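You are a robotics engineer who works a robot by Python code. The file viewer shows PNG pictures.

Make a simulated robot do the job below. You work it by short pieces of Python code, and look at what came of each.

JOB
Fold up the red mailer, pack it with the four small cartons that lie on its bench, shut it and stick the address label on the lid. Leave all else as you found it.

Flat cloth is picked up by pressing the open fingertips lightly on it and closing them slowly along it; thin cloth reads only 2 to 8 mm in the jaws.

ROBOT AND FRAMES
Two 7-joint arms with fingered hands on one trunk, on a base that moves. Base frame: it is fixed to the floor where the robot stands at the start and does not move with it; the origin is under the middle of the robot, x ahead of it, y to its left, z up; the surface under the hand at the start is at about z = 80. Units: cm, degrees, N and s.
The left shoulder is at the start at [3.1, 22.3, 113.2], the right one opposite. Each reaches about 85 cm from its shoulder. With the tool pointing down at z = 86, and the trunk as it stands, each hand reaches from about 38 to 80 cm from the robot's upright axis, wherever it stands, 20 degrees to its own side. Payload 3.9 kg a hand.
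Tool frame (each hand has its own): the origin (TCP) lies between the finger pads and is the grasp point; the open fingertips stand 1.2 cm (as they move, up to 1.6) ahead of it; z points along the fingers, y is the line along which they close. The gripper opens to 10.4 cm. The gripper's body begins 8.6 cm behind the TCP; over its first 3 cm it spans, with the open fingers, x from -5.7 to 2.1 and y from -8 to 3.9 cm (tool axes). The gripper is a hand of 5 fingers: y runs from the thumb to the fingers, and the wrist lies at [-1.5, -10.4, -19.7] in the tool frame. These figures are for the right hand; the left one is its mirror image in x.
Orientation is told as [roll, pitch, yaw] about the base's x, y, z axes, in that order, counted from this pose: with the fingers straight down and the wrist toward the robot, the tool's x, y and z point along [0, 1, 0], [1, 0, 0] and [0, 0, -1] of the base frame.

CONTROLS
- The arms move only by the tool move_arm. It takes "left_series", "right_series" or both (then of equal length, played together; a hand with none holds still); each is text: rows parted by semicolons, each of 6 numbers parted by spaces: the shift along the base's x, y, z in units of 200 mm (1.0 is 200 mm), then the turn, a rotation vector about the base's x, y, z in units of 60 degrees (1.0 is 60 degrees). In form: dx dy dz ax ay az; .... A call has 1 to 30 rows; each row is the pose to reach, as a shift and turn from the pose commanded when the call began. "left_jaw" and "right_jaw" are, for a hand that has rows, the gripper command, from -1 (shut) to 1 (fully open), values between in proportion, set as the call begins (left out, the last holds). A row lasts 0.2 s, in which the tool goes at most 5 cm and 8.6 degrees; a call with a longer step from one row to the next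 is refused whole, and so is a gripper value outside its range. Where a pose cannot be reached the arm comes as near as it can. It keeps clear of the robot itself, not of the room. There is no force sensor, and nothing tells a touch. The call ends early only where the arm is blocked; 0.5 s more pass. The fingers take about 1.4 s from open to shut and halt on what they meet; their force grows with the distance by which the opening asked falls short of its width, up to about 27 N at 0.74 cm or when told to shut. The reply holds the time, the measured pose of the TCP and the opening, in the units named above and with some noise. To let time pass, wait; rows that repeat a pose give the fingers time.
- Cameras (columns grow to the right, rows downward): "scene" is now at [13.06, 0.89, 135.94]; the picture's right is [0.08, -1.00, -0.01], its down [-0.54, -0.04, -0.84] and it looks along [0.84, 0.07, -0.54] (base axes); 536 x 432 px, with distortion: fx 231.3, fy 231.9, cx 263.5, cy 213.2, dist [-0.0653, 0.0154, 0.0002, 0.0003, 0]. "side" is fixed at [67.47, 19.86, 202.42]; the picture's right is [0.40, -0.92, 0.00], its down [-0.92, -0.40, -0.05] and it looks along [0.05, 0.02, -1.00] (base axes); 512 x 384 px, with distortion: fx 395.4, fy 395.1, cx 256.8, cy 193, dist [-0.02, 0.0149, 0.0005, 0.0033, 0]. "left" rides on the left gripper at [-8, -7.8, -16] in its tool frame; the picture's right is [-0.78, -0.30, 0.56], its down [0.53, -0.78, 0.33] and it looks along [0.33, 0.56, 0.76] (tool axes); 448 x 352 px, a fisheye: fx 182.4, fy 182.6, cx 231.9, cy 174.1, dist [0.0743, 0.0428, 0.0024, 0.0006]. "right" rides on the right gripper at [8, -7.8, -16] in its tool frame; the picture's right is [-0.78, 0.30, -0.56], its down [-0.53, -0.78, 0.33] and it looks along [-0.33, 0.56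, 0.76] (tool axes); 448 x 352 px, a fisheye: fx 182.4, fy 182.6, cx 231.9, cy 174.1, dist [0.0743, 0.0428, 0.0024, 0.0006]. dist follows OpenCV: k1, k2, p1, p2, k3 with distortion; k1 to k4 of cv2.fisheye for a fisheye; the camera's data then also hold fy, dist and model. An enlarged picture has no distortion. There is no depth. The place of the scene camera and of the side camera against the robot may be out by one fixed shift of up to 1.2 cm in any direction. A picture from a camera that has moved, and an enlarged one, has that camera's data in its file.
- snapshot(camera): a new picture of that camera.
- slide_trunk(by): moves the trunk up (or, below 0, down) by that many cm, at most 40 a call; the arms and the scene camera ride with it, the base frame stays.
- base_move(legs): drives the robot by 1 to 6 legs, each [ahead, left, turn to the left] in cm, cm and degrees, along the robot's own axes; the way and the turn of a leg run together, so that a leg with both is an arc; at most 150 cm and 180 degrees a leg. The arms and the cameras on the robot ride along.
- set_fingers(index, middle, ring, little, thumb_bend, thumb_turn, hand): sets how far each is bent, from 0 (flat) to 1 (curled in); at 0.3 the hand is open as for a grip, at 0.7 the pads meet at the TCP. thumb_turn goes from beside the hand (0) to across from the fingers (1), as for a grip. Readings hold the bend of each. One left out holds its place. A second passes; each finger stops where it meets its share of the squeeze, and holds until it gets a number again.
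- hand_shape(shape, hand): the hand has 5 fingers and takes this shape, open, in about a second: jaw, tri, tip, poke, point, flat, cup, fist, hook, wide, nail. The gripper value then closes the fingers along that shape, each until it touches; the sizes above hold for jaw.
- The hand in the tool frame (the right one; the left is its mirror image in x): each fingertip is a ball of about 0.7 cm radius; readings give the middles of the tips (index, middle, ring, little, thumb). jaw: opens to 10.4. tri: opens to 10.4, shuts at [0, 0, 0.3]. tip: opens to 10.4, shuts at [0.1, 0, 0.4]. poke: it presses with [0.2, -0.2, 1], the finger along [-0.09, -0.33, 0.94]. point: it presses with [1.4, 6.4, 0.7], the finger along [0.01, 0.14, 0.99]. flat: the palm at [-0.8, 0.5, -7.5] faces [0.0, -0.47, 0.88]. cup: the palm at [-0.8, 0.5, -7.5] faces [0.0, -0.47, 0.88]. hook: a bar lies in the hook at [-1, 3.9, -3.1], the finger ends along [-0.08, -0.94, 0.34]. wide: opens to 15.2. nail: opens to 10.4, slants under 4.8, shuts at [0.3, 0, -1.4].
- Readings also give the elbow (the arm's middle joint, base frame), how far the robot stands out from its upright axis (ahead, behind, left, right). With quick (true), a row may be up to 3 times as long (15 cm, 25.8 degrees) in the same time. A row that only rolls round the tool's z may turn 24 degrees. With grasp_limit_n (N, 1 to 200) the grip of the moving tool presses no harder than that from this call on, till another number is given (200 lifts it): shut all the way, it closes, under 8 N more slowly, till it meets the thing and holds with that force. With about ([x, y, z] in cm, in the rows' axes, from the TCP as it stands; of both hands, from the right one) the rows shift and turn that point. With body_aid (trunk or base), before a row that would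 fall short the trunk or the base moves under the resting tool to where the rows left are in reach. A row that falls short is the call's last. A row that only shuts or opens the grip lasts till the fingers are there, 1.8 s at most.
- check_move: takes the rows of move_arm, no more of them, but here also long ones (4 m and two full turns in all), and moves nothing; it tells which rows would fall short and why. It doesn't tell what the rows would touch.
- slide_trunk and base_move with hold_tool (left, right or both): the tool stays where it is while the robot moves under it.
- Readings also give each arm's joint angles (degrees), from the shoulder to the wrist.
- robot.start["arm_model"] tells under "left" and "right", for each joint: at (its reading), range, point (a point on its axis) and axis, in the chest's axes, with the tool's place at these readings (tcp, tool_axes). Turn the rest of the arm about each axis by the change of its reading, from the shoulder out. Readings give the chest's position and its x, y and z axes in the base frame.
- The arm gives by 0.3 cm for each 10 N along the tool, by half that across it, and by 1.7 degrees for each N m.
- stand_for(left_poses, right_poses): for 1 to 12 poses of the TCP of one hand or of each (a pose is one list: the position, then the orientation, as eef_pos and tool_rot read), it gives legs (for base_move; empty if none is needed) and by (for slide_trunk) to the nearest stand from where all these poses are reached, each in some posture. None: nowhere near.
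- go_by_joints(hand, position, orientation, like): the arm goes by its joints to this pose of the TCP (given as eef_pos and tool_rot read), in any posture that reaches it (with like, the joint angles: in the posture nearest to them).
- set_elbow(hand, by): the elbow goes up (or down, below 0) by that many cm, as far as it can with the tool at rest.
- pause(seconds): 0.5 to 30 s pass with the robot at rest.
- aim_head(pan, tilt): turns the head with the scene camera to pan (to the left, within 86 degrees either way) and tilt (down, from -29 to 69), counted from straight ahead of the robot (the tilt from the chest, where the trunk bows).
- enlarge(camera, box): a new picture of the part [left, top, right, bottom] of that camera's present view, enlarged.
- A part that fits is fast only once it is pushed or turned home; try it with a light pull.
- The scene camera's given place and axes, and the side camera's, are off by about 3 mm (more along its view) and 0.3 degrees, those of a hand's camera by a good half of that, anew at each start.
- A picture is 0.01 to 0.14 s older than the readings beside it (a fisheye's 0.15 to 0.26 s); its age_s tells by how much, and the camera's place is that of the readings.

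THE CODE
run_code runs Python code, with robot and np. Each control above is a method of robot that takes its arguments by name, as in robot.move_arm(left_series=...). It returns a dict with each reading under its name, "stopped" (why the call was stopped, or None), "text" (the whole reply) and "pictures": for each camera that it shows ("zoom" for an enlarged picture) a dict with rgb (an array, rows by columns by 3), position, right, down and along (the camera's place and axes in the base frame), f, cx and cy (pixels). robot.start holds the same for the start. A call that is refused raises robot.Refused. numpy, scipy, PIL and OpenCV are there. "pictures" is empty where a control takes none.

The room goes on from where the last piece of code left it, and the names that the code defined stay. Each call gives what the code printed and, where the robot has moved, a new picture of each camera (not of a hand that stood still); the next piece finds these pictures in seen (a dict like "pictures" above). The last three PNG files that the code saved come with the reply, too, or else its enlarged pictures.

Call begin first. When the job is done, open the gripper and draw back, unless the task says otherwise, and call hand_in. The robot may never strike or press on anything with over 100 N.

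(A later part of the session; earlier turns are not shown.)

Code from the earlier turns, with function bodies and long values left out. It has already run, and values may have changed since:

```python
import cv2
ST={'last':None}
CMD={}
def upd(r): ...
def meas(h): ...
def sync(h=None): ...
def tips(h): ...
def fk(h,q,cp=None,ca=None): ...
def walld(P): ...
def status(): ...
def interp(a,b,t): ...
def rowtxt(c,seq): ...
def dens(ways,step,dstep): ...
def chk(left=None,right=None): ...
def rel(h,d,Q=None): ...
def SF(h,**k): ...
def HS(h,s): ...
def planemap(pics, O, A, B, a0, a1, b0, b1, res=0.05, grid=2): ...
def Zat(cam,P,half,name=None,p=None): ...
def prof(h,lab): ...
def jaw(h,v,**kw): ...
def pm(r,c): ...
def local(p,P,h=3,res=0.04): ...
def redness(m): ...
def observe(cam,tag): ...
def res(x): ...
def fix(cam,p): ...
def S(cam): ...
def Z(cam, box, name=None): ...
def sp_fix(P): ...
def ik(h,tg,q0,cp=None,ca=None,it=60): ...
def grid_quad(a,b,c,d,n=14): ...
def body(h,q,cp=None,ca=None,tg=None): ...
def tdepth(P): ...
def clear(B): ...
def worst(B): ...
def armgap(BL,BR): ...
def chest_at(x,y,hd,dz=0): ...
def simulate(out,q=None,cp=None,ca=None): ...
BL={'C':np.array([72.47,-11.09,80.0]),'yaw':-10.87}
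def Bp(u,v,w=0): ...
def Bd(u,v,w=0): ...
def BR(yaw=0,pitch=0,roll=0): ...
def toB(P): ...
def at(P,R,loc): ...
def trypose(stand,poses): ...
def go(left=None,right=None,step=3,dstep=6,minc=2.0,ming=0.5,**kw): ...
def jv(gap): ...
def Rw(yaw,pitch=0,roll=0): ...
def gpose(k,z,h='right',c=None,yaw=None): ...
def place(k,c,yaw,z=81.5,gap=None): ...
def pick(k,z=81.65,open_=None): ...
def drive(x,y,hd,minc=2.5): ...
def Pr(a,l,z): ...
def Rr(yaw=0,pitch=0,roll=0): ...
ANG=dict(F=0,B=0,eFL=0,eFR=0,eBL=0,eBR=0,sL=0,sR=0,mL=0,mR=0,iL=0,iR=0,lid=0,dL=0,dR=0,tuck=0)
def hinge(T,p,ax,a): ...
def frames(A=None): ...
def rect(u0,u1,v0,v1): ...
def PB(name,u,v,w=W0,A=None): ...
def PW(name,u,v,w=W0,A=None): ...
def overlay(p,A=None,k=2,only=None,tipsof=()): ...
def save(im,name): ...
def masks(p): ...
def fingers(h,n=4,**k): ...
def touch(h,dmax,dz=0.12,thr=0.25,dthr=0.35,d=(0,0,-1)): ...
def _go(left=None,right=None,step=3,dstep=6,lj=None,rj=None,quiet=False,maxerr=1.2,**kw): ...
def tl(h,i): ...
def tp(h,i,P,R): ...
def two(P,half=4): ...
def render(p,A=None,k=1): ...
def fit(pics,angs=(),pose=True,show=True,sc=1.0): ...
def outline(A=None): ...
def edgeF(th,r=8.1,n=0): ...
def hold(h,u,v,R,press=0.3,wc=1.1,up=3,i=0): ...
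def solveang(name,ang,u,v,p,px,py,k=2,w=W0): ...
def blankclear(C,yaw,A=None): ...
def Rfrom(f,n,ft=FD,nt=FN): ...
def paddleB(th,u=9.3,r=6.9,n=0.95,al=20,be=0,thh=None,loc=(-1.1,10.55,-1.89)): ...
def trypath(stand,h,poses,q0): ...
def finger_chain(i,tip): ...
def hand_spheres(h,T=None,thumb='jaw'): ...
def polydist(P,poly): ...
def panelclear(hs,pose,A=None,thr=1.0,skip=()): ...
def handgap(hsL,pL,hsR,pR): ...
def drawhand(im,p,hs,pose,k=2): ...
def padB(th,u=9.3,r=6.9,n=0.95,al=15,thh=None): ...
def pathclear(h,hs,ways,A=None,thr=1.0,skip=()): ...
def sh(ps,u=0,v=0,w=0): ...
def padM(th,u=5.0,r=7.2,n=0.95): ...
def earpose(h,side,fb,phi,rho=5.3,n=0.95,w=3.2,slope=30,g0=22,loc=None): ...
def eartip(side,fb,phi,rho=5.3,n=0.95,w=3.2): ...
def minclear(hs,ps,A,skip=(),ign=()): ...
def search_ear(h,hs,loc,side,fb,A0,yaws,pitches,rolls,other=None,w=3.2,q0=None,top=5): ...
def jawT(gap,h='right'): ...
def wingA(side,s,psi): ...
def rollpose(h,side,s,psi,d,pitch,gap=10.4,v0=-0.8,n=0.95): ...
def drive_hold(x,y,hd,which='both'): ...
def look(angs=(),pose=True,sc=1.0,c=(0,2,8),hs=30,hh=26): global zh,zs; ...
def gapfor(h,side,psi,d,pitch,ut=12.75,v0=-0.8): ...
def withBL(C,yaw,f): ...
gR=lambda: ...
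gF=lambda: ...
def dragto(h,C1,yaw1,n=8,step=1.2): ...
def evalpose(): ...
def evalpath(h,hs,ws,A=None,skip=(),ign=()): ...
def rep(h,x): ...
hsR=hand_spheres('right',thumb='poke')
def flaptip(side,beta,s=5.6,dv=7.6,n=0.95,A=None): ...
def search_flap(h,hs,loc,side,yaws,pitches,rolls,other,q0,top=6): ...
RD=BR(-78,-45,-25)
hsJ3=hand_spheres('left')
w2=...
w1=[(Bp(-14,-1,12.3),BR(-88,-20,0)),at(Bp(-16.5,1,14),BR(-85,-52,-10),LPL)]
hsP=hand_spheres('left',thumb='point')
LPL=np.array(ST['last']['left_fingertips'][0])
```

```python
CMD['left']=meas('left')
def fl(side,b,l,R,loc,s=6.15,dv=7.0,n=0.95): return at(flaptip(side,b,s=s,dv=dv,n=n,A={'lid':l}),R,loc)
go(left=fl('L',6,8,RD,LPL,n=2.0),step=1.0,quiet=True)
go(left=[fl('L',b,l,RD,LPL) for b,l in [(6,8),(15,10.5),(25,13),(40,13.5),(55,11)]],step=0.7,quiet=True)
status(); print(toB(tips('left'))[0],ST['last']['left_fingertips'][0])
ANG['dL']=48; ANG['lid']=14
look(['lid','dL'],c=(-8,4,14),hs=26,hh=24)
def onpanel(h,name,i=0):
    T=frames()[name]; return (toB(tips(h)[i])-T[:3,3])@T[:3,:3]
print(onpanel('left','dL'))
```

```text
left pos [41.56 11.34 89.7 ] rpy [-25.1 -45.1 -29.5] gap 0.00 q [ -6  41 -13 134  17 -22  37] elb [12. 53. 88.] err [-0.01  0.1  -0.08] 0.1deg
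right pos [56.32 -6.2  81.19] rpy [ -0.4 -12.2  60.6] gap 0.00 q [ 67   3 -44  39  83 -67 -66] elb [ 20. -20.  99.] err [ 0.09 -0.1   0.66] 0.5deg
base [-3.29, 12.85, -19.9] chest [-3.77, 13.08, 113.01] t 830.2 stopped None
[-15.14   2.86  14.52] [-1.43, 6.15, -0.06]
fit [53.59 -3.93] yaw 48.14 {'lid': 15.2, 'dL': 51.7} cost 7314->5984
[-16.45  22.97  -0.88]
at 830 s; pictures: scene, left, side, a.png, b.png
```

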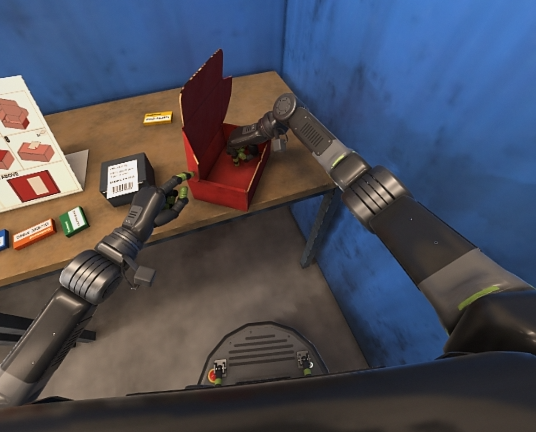

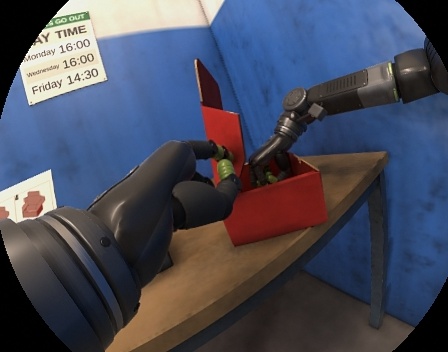

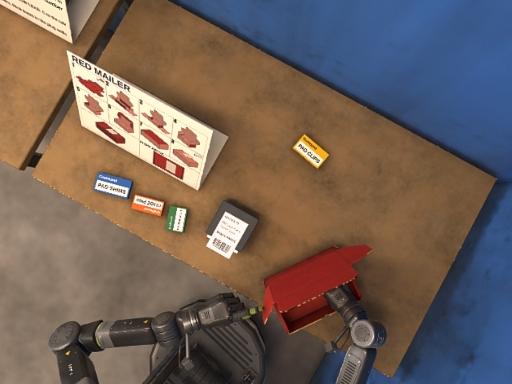

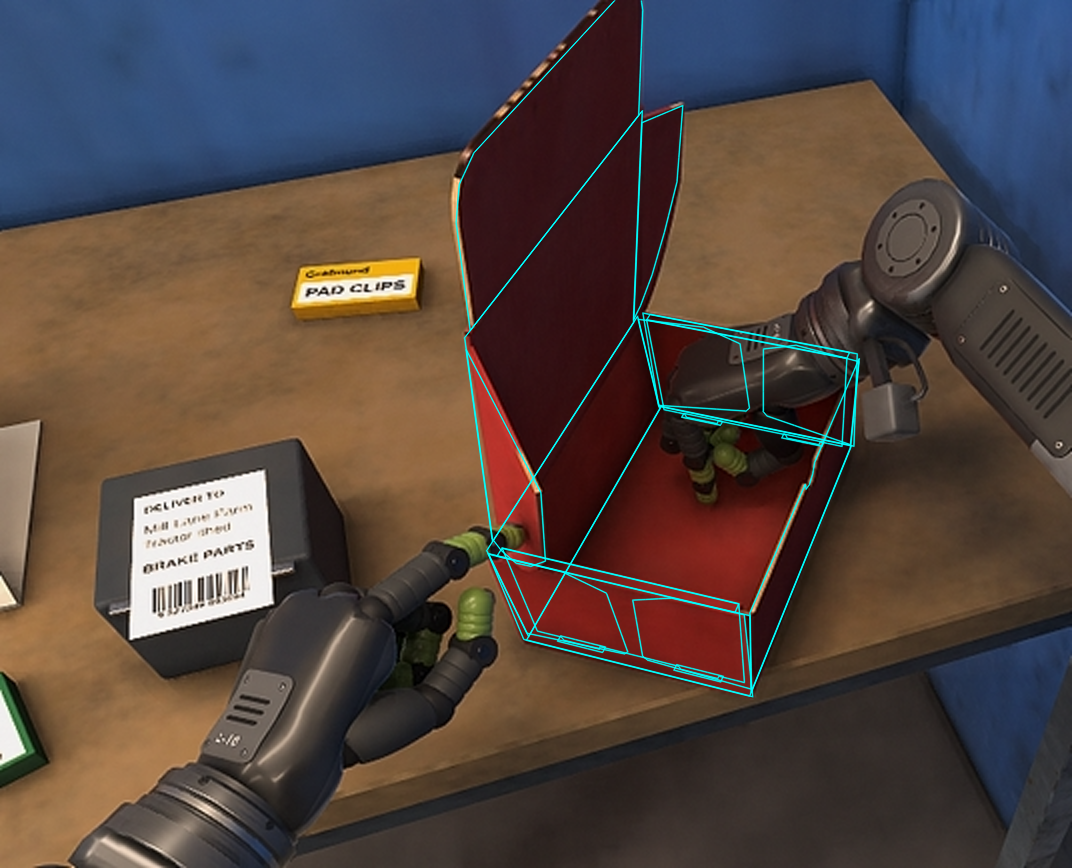

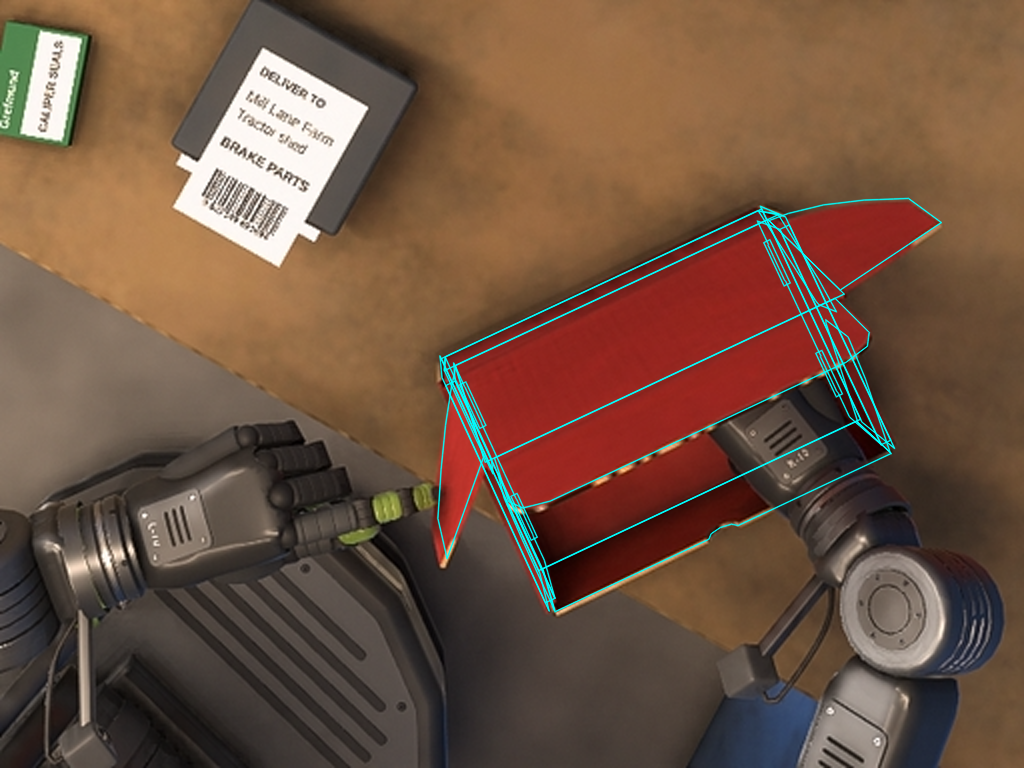

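```python
PATHF=[(65,12.5),(78,9),(90,5),(105,1),(120,-3)]
for b,l in PATHF: print(b,panelclear(hsP,fl('L',b,l,RD,LPL,s=5.7,dv=7.2),{'dL':b,'lid':l},thr=1.3,skip=('indextip','index2')))
go(left=[fl('L',b,l,RD,LPL,s=5.7,dv=7.2) for b,l in PATHF],step=0.7,quiet=True)
ANG['dL']=118; ANG['lid']=-2
look(['lid'],c=(-8,4,14),hs=26,hh=24); print(onpanel('left','dL'))
cv2.imwrite('c.png',cv2.imread('a.png'))
go(left=[fl('L',b,l,RD,LPL,s=5.7,dv=7.2) for b,l in [(105,-1),(90,0),(75,0),(58,0)]],step=1.0,quiet=True)
ANG['dL']=80; ANG['lid']=1
look(['lid','dL'],c=(-8,4,14),hs=26,hh=24); status()
```

```text
65 {}
78 {}
90 {}
105 {}
120 {}
fit [53.77 -3.69] yaw 47.01 {'lid': 4.1} cost 12051->7201
[-16.27  23.56  -0.16]
fit [53.71 -3.74] yaw 47.46 {'lid': 5.2, 'dL': 82.6} cost 10147->6755
left pos [43.24 12.39 90.97] rpy [-24.9 -45.1 -29.8] gap 0.00 q [ -4  45 -12 133  21 -22  38] elb [14. 54. 89.] err [-0.03 -0.    0.1 ] 0.2deg
right pos [56.39 -6.05 81.2 ] rpy [ -0.4 -12.4  60.5] gap 0.00 q [ 67   3 -44  39  83 -67 -66] elb [ 20. -20.  99.] err [0.16 0.05 0.67] 0.6deg
base [-3.29, 12.85, -19.9] chest [-3.73, 13.07, 113.01] t 835.5 stopped None
at 836 s; pictures: scene, left, side, c.png, a.png, b.png
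```

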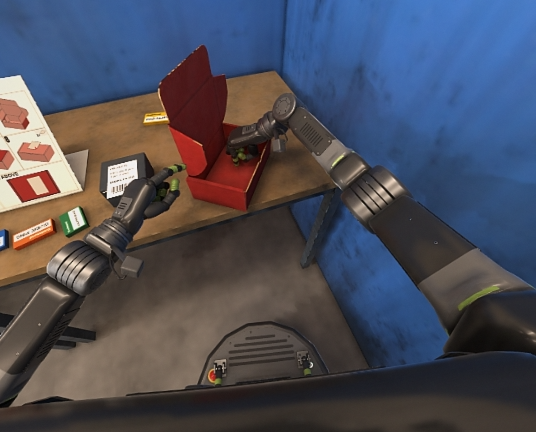

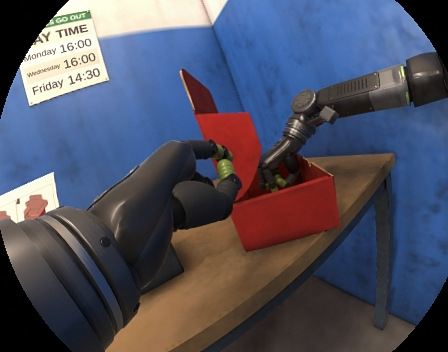

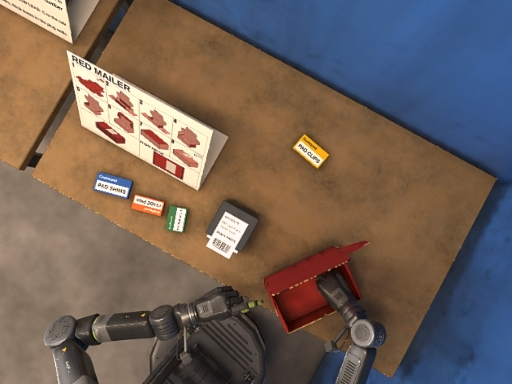

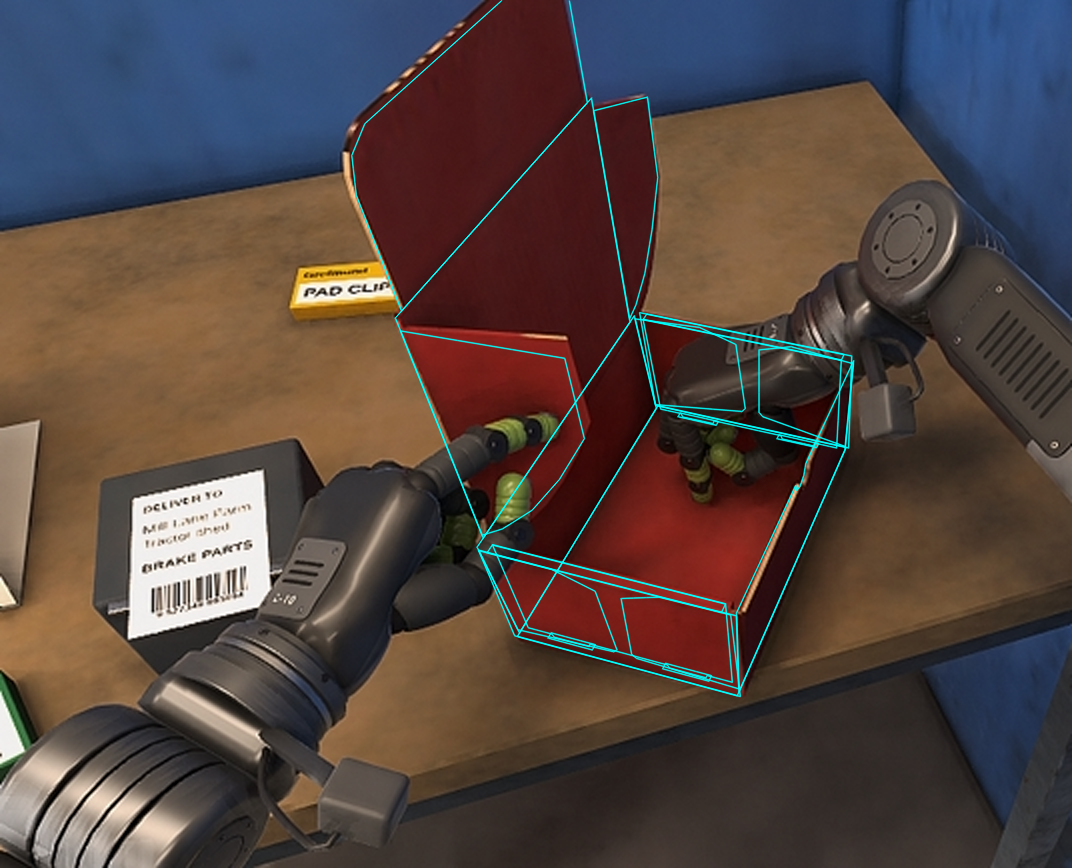

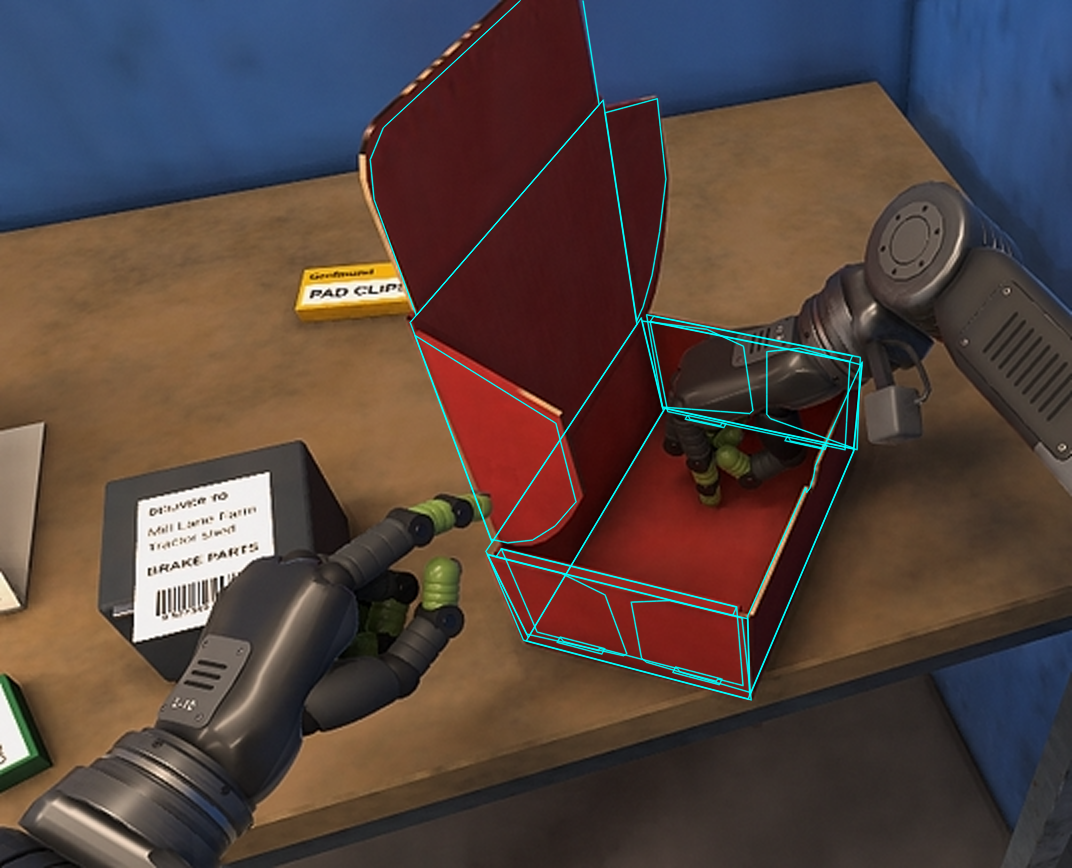

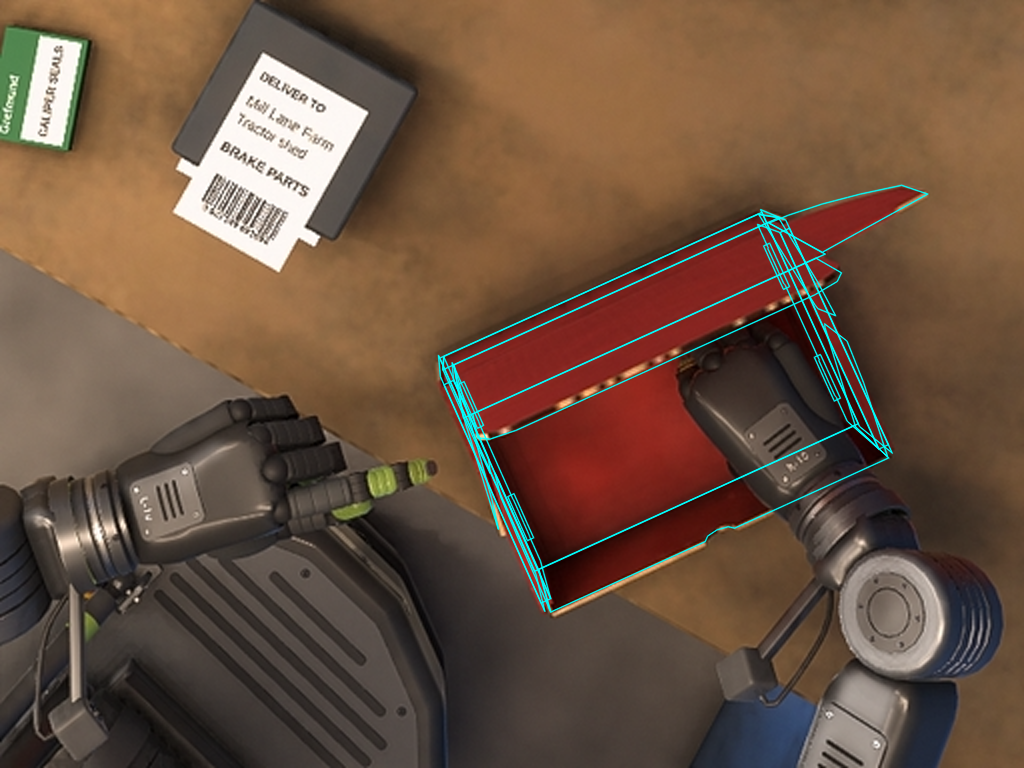

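```python
ws=[at(Bp(-22,8,16),RD,LPL),(np.array([42,28,97.]),Rw(-45,-48,-15))]
print(evalpath('left',hsP,ws))
go(left=ws,quiet=True)
go(right=[rel('right',(0,0,1.5)),tp('right',0,Bp(3,-1,8),BR(10,-12)),tp('right',0,Bp(2,-5,14),BR(5,-8))],step=2,quiet=True)
HS('right','jaw'); jaw('right',jv(3.0)); upd(robot.pause(seconds=0.7)); CMD['right']=meas('right')
look(['lid'],c=(0,2,12))
hsJ3=hand_spheres('right'); print(ST['last']['right_fingertips'])
gF=lambda:(Bp(0.5,-7.9,4.0),BR(0,-5))
print(evalpath('right',hsJ3,[sh(gF(),0,0,8),gF()]))
go(right=sh(gF(),0,0,8),quiet=True); go(right=gF(),step=1.5,quiet=True)
jaw('right',-1,grasp_limit_n=20); upd(robot.pause(seconds=0.6))
look([],c=(0,2,12),sc=1.5); status()
```

```text
((3, '', ''), (10.8, 'disp', 'h2'), 0, (26.1, 'h2', 'h2'), array([-66,  66,  52, 130,   0,  18,  79]))
fit [53.74 -3.81] yaw 47.21 {'lid': 4.3} cost 4376->4037
[[0.58, 2.22, 0.43], [-1.1, 2.2, 0.34], [-2.72, 2.32, -0.11], [-4.25, 2.53, -1.25], [0.1, -2.23, 0.25]]
((1.1, 'F', 'thumbtip'), (4.7, 'wall', 'elbow'), 0, (38.9, 'h2', 'h2'), array([ 59,  21, -48,  79,  71, -68, -29]))
fit [53.94 -4.61] yaw 42.51 {} cost 11384->4627
left pos [42.16 27.83 96.98] rpy [-15.5 -47.9 -44.6] gap 0.00 q [-68  67  53 130   3  17  76] elb [  8.  65. 108.] err [ 0.16 -0.17 -0.02] 0.4deg
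right pos [48.48 -9.98 84.07] rpy [ 0.1 -4.9 47.1] gap 0.00 q [ 59  22 -48  79  70 -69 -28] elb [ 13. -28.  95.] err [-0.26 -0.03  0.07] 0.2deg
base [-3.29, 12.85, -19.9] chest [-3.7, 13.07, 113.0] t 848.5 stopped None
at 848 s; pictures: scene, right, left, side, a.png, b.png
```

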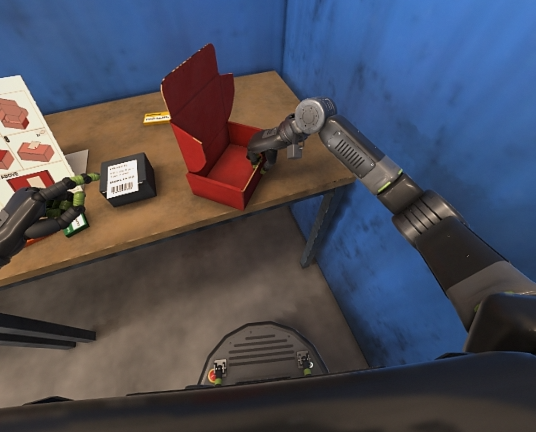

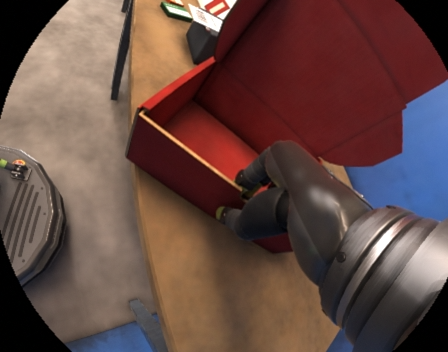

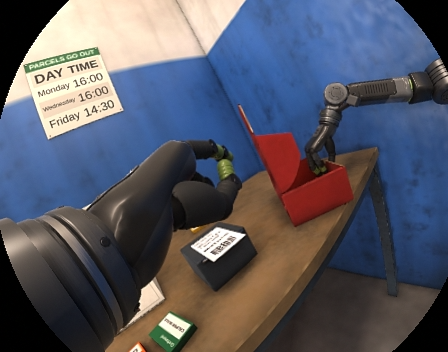

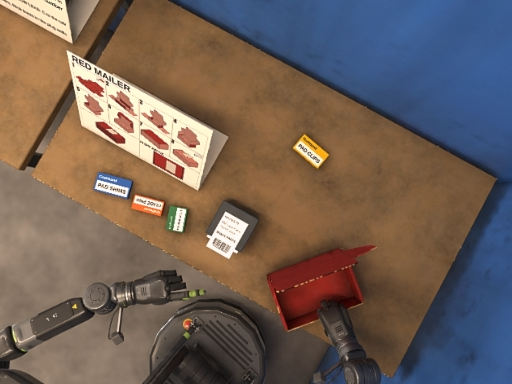

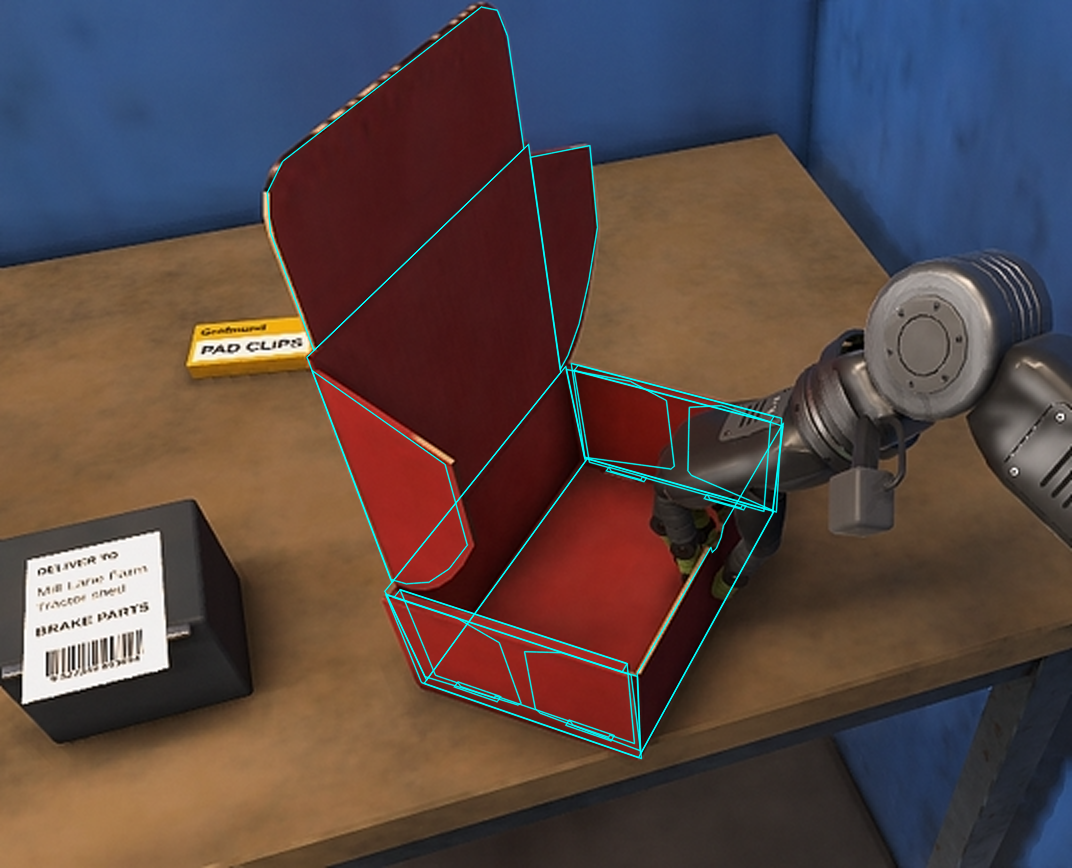

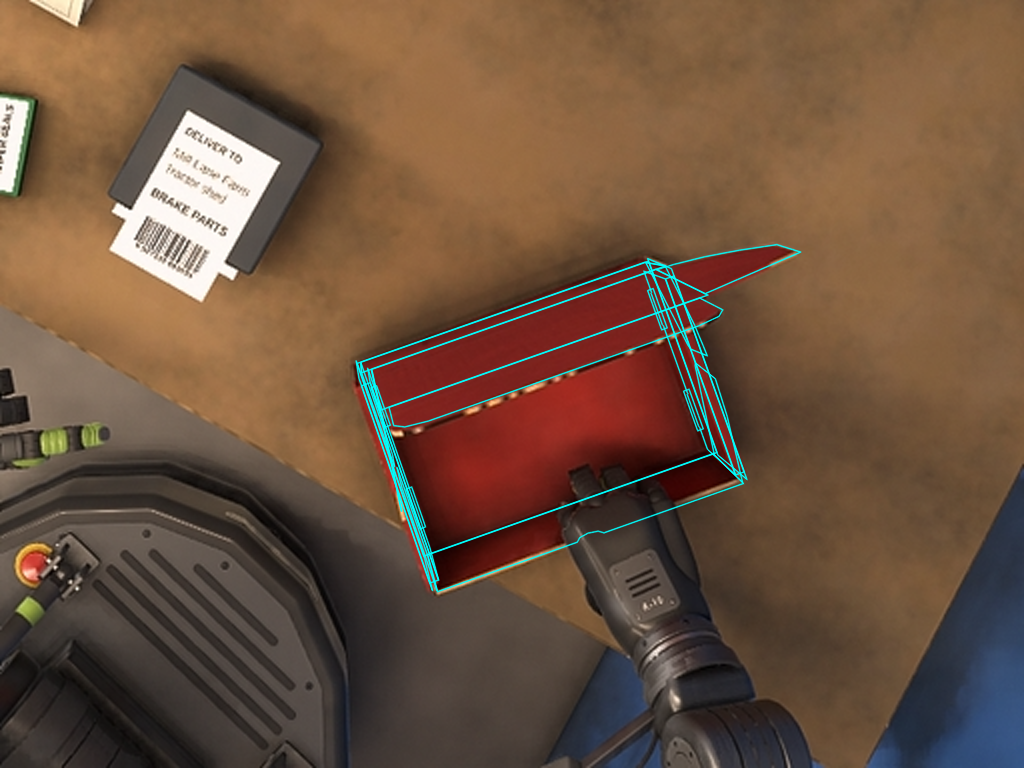

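```python
upd(robot.set_elbow(hand='left',by=-16)); status()
cp,ca=chest_at(4,23,-25); print(worst(body('left',ST['last']['left_joint angles'],cp,ca)))
drive_hold(4,23,-25,'right')
look([],c=(0,2,12),sc=1.5)
dragto('right',(56.5,-5),5,n=6)
look([],c=(0,2,12),sc=1.5); status()
dragto('right',(57,-6),-55,n=10)
look([],c=(0,2,12),sc=1.5); status(); print(blankclear(BL['C'],BL['yaw']))
```

```text
left pos [42.15 27.83 96.98] rpy [-15.5 -47.8 -44.4] gap 0.00 q [-25  41  38 130 -71  41 142] elb [ 5. 58. 91.] err [ 0.15 -0.17 -0.02] 0.5deg
right pos [48.46 -9.97 84.08] rpy [ 0.  -4.9 47.1] gap 0.00 q [ 59  22 -49  79  71 -68 -28] elb [ 13. -28.  96.] err [-0.28 -0.02  0.08] 0.1deg
base [-3.29, 12.85, -19.9] chest [-3.72, 13.07, 113.01] t 850.5 stopped None
(15.4, 'disp', 'h2')
left pos [50.8  34.06 96.94] rpy [-15.5 -47.8 -49.8] gap 0.00 q [-25  41  38 130 -71  41 142] elb [17. 67. 91.] err [ 8.8   6.06 -0.06] 5.2deg
right pos [48.58 -9.67 84.09] rpy [-0.2 -4.9 47. ] gap 0.00 q [ 56  32 -44  84  79 -72 -38] elb [ 12. -23.  96.] err [-0.16  0.28  0.09] 0.3deg
base [4.03, 23.16, -25.5] chest [3.78, 23.57, 112.97] t 853.5 stopped None
fit [53.71 -4.33] yaw 42.62 {} cost 5456->4900
fit [56.73 -5.  ] yaw 5.29 {} cost 5597->4821
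left pos [50.8  34.03 96.94] rpy [-15.5 -47.8 -49.8] gap 0.00 q [-25  41  38 130 -71  41 142] elb [17. 67. 91.] err [ 0.   -0.03  0.  ] 0.0deg
right pos [49.16 -5.95 84.02] rpy [-0.1 -4.8  9.3] gap 0.00 q [ 49  29 -46 103  41 -72  17] elb [ 11. -20.  92.] err [-0.02  0.14 -0.07] 0.2deg
base [4.02, 23.15, -25.5] chest [3.78, 23.53, 112.97] t 857.5 stopped None
fit [56.38 -5.95] yaw -56.79 {} cost 7347->3672
left pos [50.81 34.06 96.93] rpy [-15.5 -47.8 -49.7] gap 0.00 q [-25  41  38 130 -71  41 142] elb [17. 67. 91.] err [ 0.01  0.   -0.01] 0.1deg
right pos [52.23  0.   84.14] rpy [ -0.3  -5.2 -51. ] gap 0.00 q [  51    0  -53   90   -5 -108   70] elb [21. -7. 91.] err [-0.08 -0.02  0.05] 0.3deg
base [4.02, 23.15, -25.5] chest [3.8, 23.56, 112.95] t 864.0 stopped None
{'wall': 21.1, 'disp': 11.2, 'clips': 21.9, 'minx': 42.2, 'depth': 14.7}
at 864 s; pictures: scene, right, left, side, a.png, b.png
```

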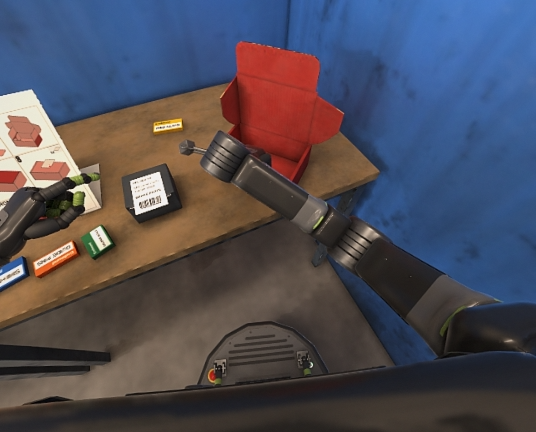

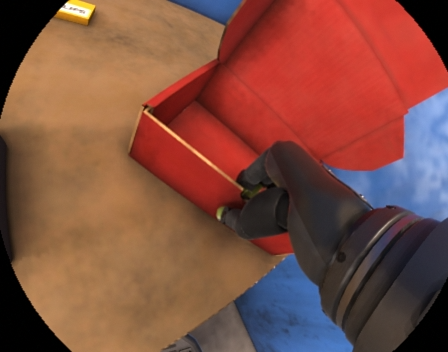

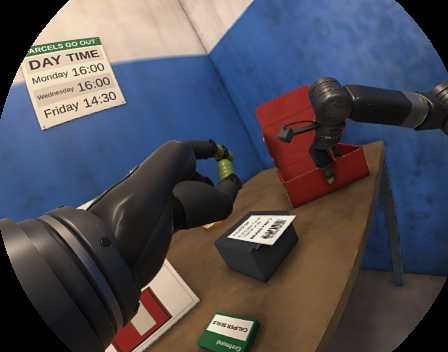

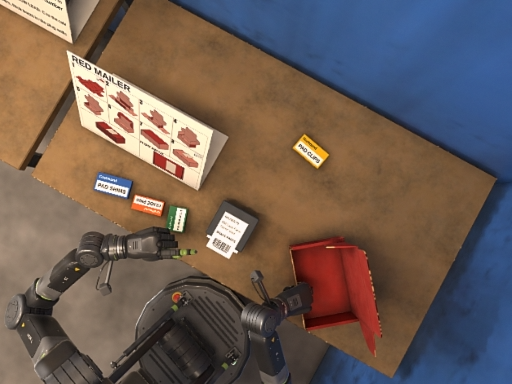

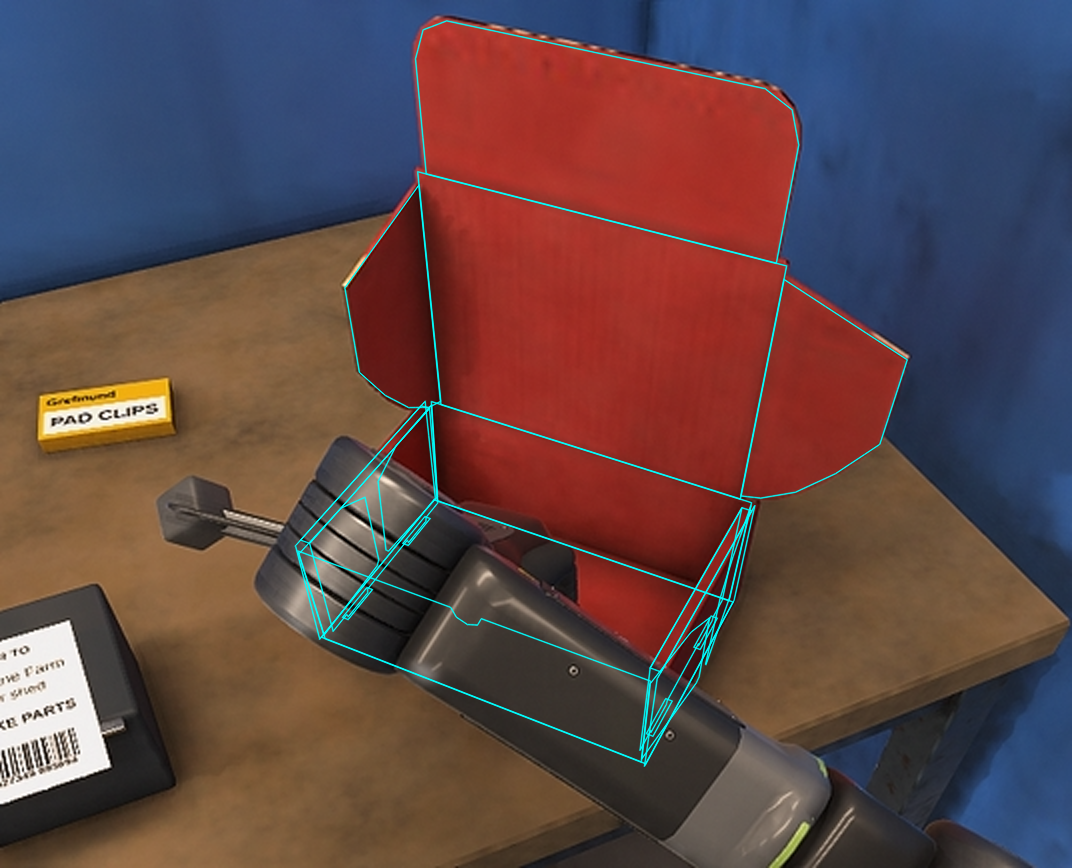

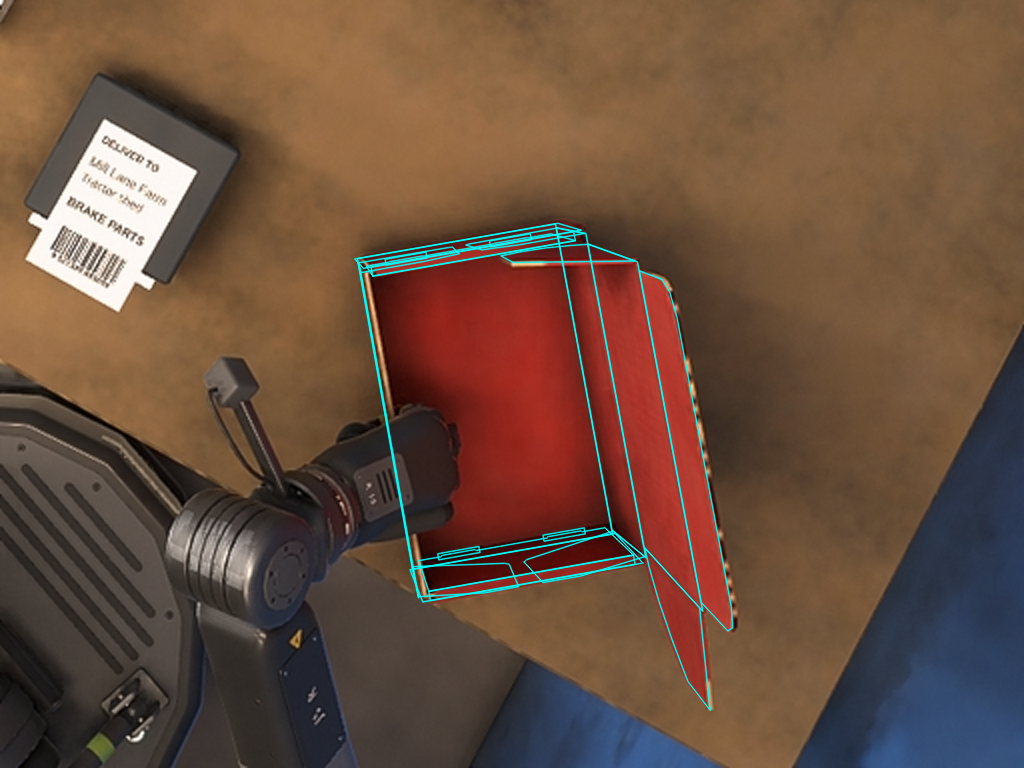

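```python
jaw('right',jv(3.0)); upd(robot.pause(seconds=0.5))
go(right=[rel('right',(0,0,3)),rel('right',(0,0,9.5))],step=2,quiet=True)
look(['lid'],c=(0,2,12))
hsPR=(hsP[0]*[-1,1,1,1],hsP[1]); LPR=LPL*[-1,1,1]
hsLk=(hsR[0]*[-1,1,1,1],hsR[1]); PKL=np.array([-0.25,-0.1,0.25])
PLh=at(Bp(-1.5,0.8,0.9),BR(-10,-12),PKL)
print(panelclear(hsLk,PLh,thr=2.5,skip=('indextip','index2')))
trypath((4.02,23.15,-25.5),'left',[PLh],[60,20,-40,80,60,-60,-20])
search_flap('right',hsPR,LPR,'R',[40,50,60,70,80],[-25,-40,-55,-70],[15,30,45,60],(hsLk,PLh),[10,15,-20,125,10,-50,10],top=12)
```

```text
fit [56.49 -6.43] yaw -57.84 {'lid': 5.9} cost 4746->3453
{'base': (1.7, 'thumb2'), 'F': (2.1, 'thumb1'), 'TABLE': (2.0, 'thumb2')}
(4.02, 23.15, -25.5)
   e0.0 [ 54   9 -47  72  41 -54  -2] (3.4, 'disp', 'fa1') elb [41. 34. 93.] wr [54.  8. 98.]
(0.4, 'dR', 'index1') (40, -25, 45) [ 21  41  -1  99  90 -52  -2] [ 22  35 -11 109  71 -46  15] (4.0, 'wall', 'wrist') (8.7, 'palm', 'indextip')
(0.3, 'dR', 'index1') (40, -40, 45) [ 17  42  -5  95 112 -37 -33] [ 20  42 -21 105  94 -21 -14] (4.0, 'wall', 'wrist') (8.7, 'palm', 'indextip')
(0.3, 'dR', 'index1') (40, -55, 45) [ 51  64 -73  86  41  38  53] [ 44  56 -65  96  52  25  33] (2.6, 'wall', 'elbow') (8.8, 'palm', 'indextip')
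(0.3, 'dR', 'index1') (40, -70, 45) [ 44  54 -64  74  35  53  47] [ 40  47 -61  84  39  41  33] (3.3, 'wall', 'wrist') (8.8, 'palm', 'indextip')
(0.2, 'dR', 'index1') (50, -25, 30) [ 26  44  -3 100  84 -57  -6] [ 28  38 -13 110  67 -54  10] (3.8, 'wall', 'wrist') (8.7, 'palm', 'indextip')
(0.2, 'dR', 'index1') (50, -70, 30) [ 42  56 -61  79  36  47  40] [ 37  49 -57  89  41  35  25] (3.8, 'wall', 'wrist') (8.8, 'palm', 'indextip')
at 868 s; pictures: scene, right, side, a.png, b.png
```

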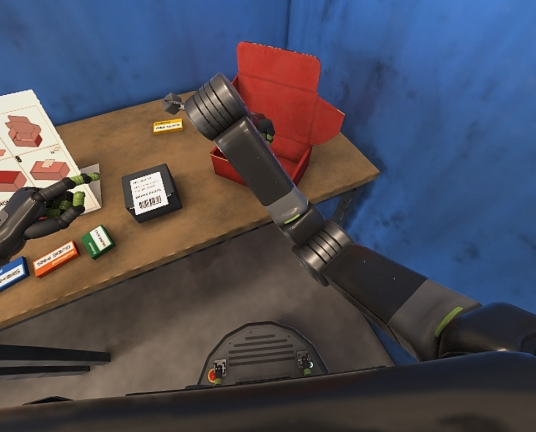

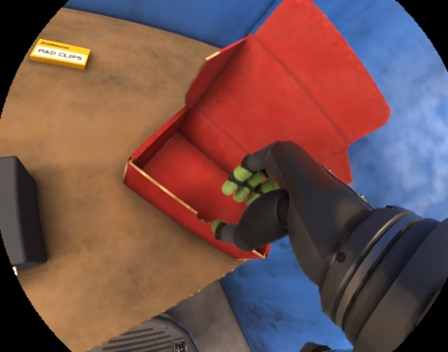

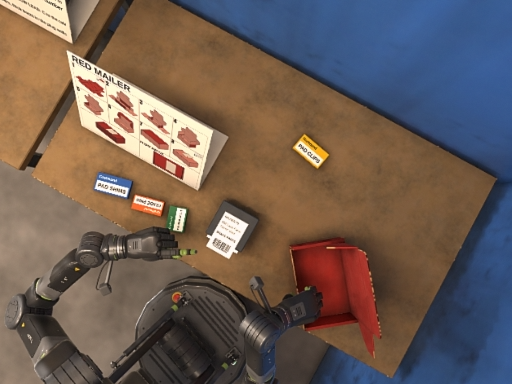

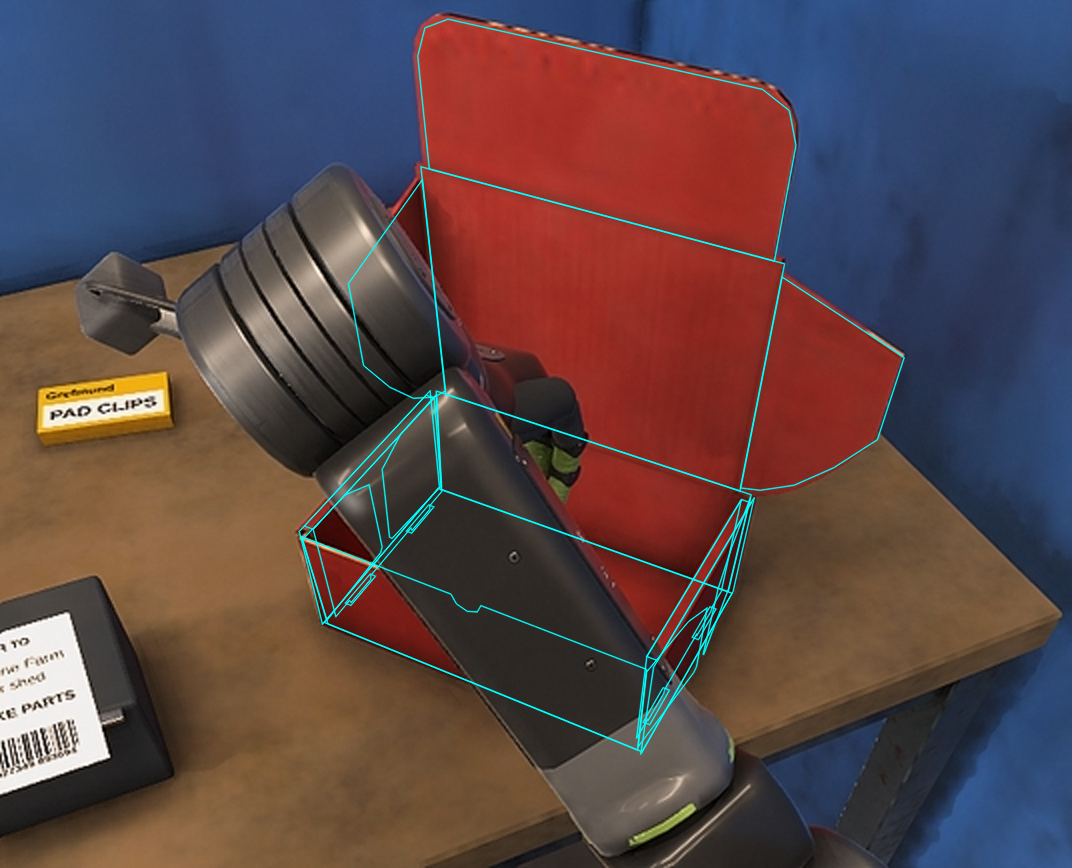

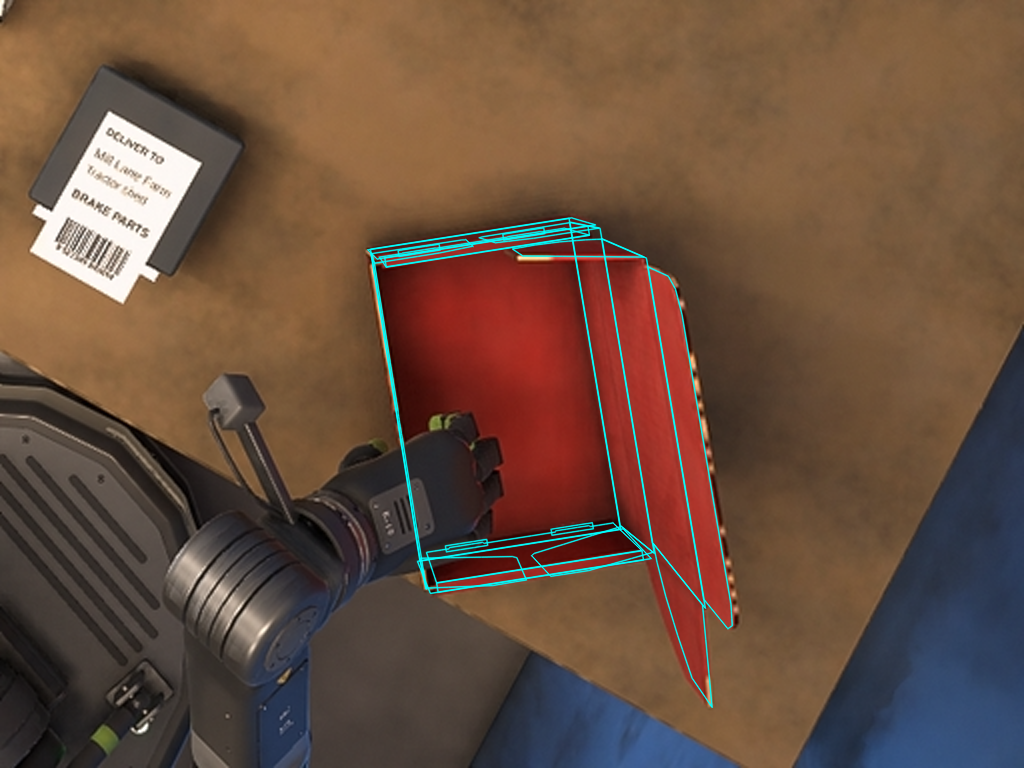

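```python
jaw('right',jv(3.4)); upd(robot.pause(seconds=0.4))
hsJ3=hand_spheres('right')
gR=lambda:(Bp(11.6,-1.2,4.6),BR(90,-4))
ws=[(Bp(7,-5,13.5),BR(45,-6)),sh(gR(),0,0,8),gR()]
print(evalpath('right',hsJ3,ws))
go(right=ws[:2],quiet=True); go(right=ws[2],step=1.5,quiet=True)
jaw('right',-1,grasp_limit_n=12); upd(robot.pause(seconds=0.6))
look([],c=(0,2,12),sc=1.5)
dragto('right',(57,-5),-86,n=6)
jaw('right',jv(3.4)); upd(robot.pause(seconds=0.5))
go(right=[rel('right',(0,0,3)),rel('right',(0,0,8))],step=2,quiet=True)
look(['lid'],c=(0,2,12),sc=1.5); status()
```

```text
Traceback (most recent call last):
  File "code145", line 1, in <module>
    jaw('right',jv(3.4)); upd(robot.pause(seconds=0.4))
                              ~~~~~~~~~~~^^^^^^^^^^^^^
Refused: 0.4 is not a number from 0.5 to 30
at 869 s; pictures: scene, right, side
```

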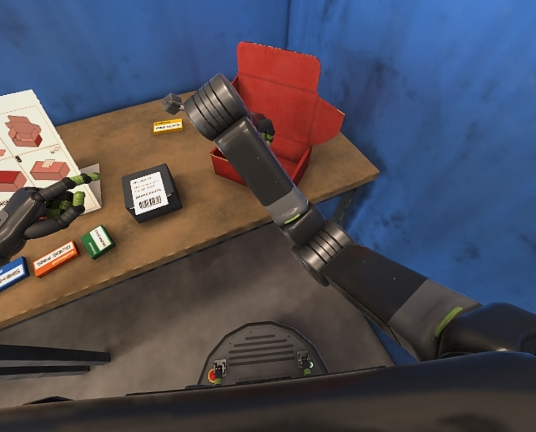

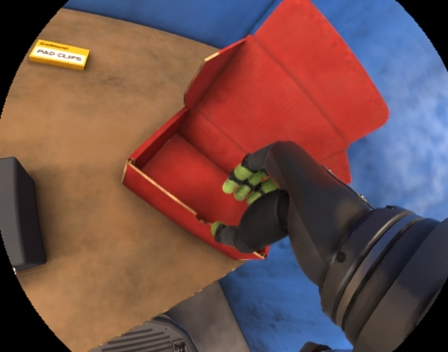

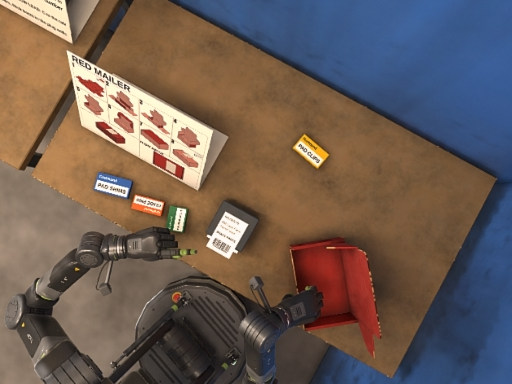

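```python
hsJ3=hand_spheres('right')
gR=lambda:(Bp(11.6,-1.2,4.6),BR(90,-4))
ws=[(Bp(7,-5,13.5),BR(45,-6)),sh(gR(),0,0,8),gR()]
print(evalpath('right',hsJ3,ws))
go(right=ws[:2],quiet=True); go(right=ws[2],step=1.5,quiet=True)
jaw('right',-1,grasp_limit_n=12); upd(robot.pause(seconds=0.6))
look([],c=(0,2,12),sc=1.5)
dragto('right',(57,-5),-86,n=6)
jaw('right',jv(3.4)); upd(robot.pause(seconds=0.5))
go(right=[rel('right',(0,0,3)),rel('right',(0,0,8))],step=2,quiet=True)
look(['lid'],c=(0,2,12),sc=1.5); status()
```

```text
((0.7, 'eFR', 'thumbtip'), (9.8, 'table', 'h2'), 0, (23.3, 'h2', 'cam'), array([ 38,  15, -10,  96,  49, -93, -33]))
fit [56.58 -7.09] yaw -59.91 {} cost 10447->5554
fit [57.01 -5.08] yaw -87.34 {'lid': 5.8} cost 5833->4761
left pos [50.8  34.04 96.95] rpy [-15.5 -47.8 -49.8] gap 0.00 q [-25  41  38 130 -71  41 142] elb [17. 67. 91.] err [ 0.   -0.02  0.01] 0.0deg
right pos [45.35 -4.59 92.4 ] rpy [ 0.2 -4.4  5.8] gap 3.25 q [ 47  20 -31 116  37 -96  18] elb [ 13. -17.  91.] err [-0.2  -0.19 -0.2 ] 0.5deg
base [4.02, 23.15, -25.5] chest [3.65, 23.6, 112.99] t 883.6 stopped None
at 884 s; pictures: scene, right, side, a.png, b.png
```

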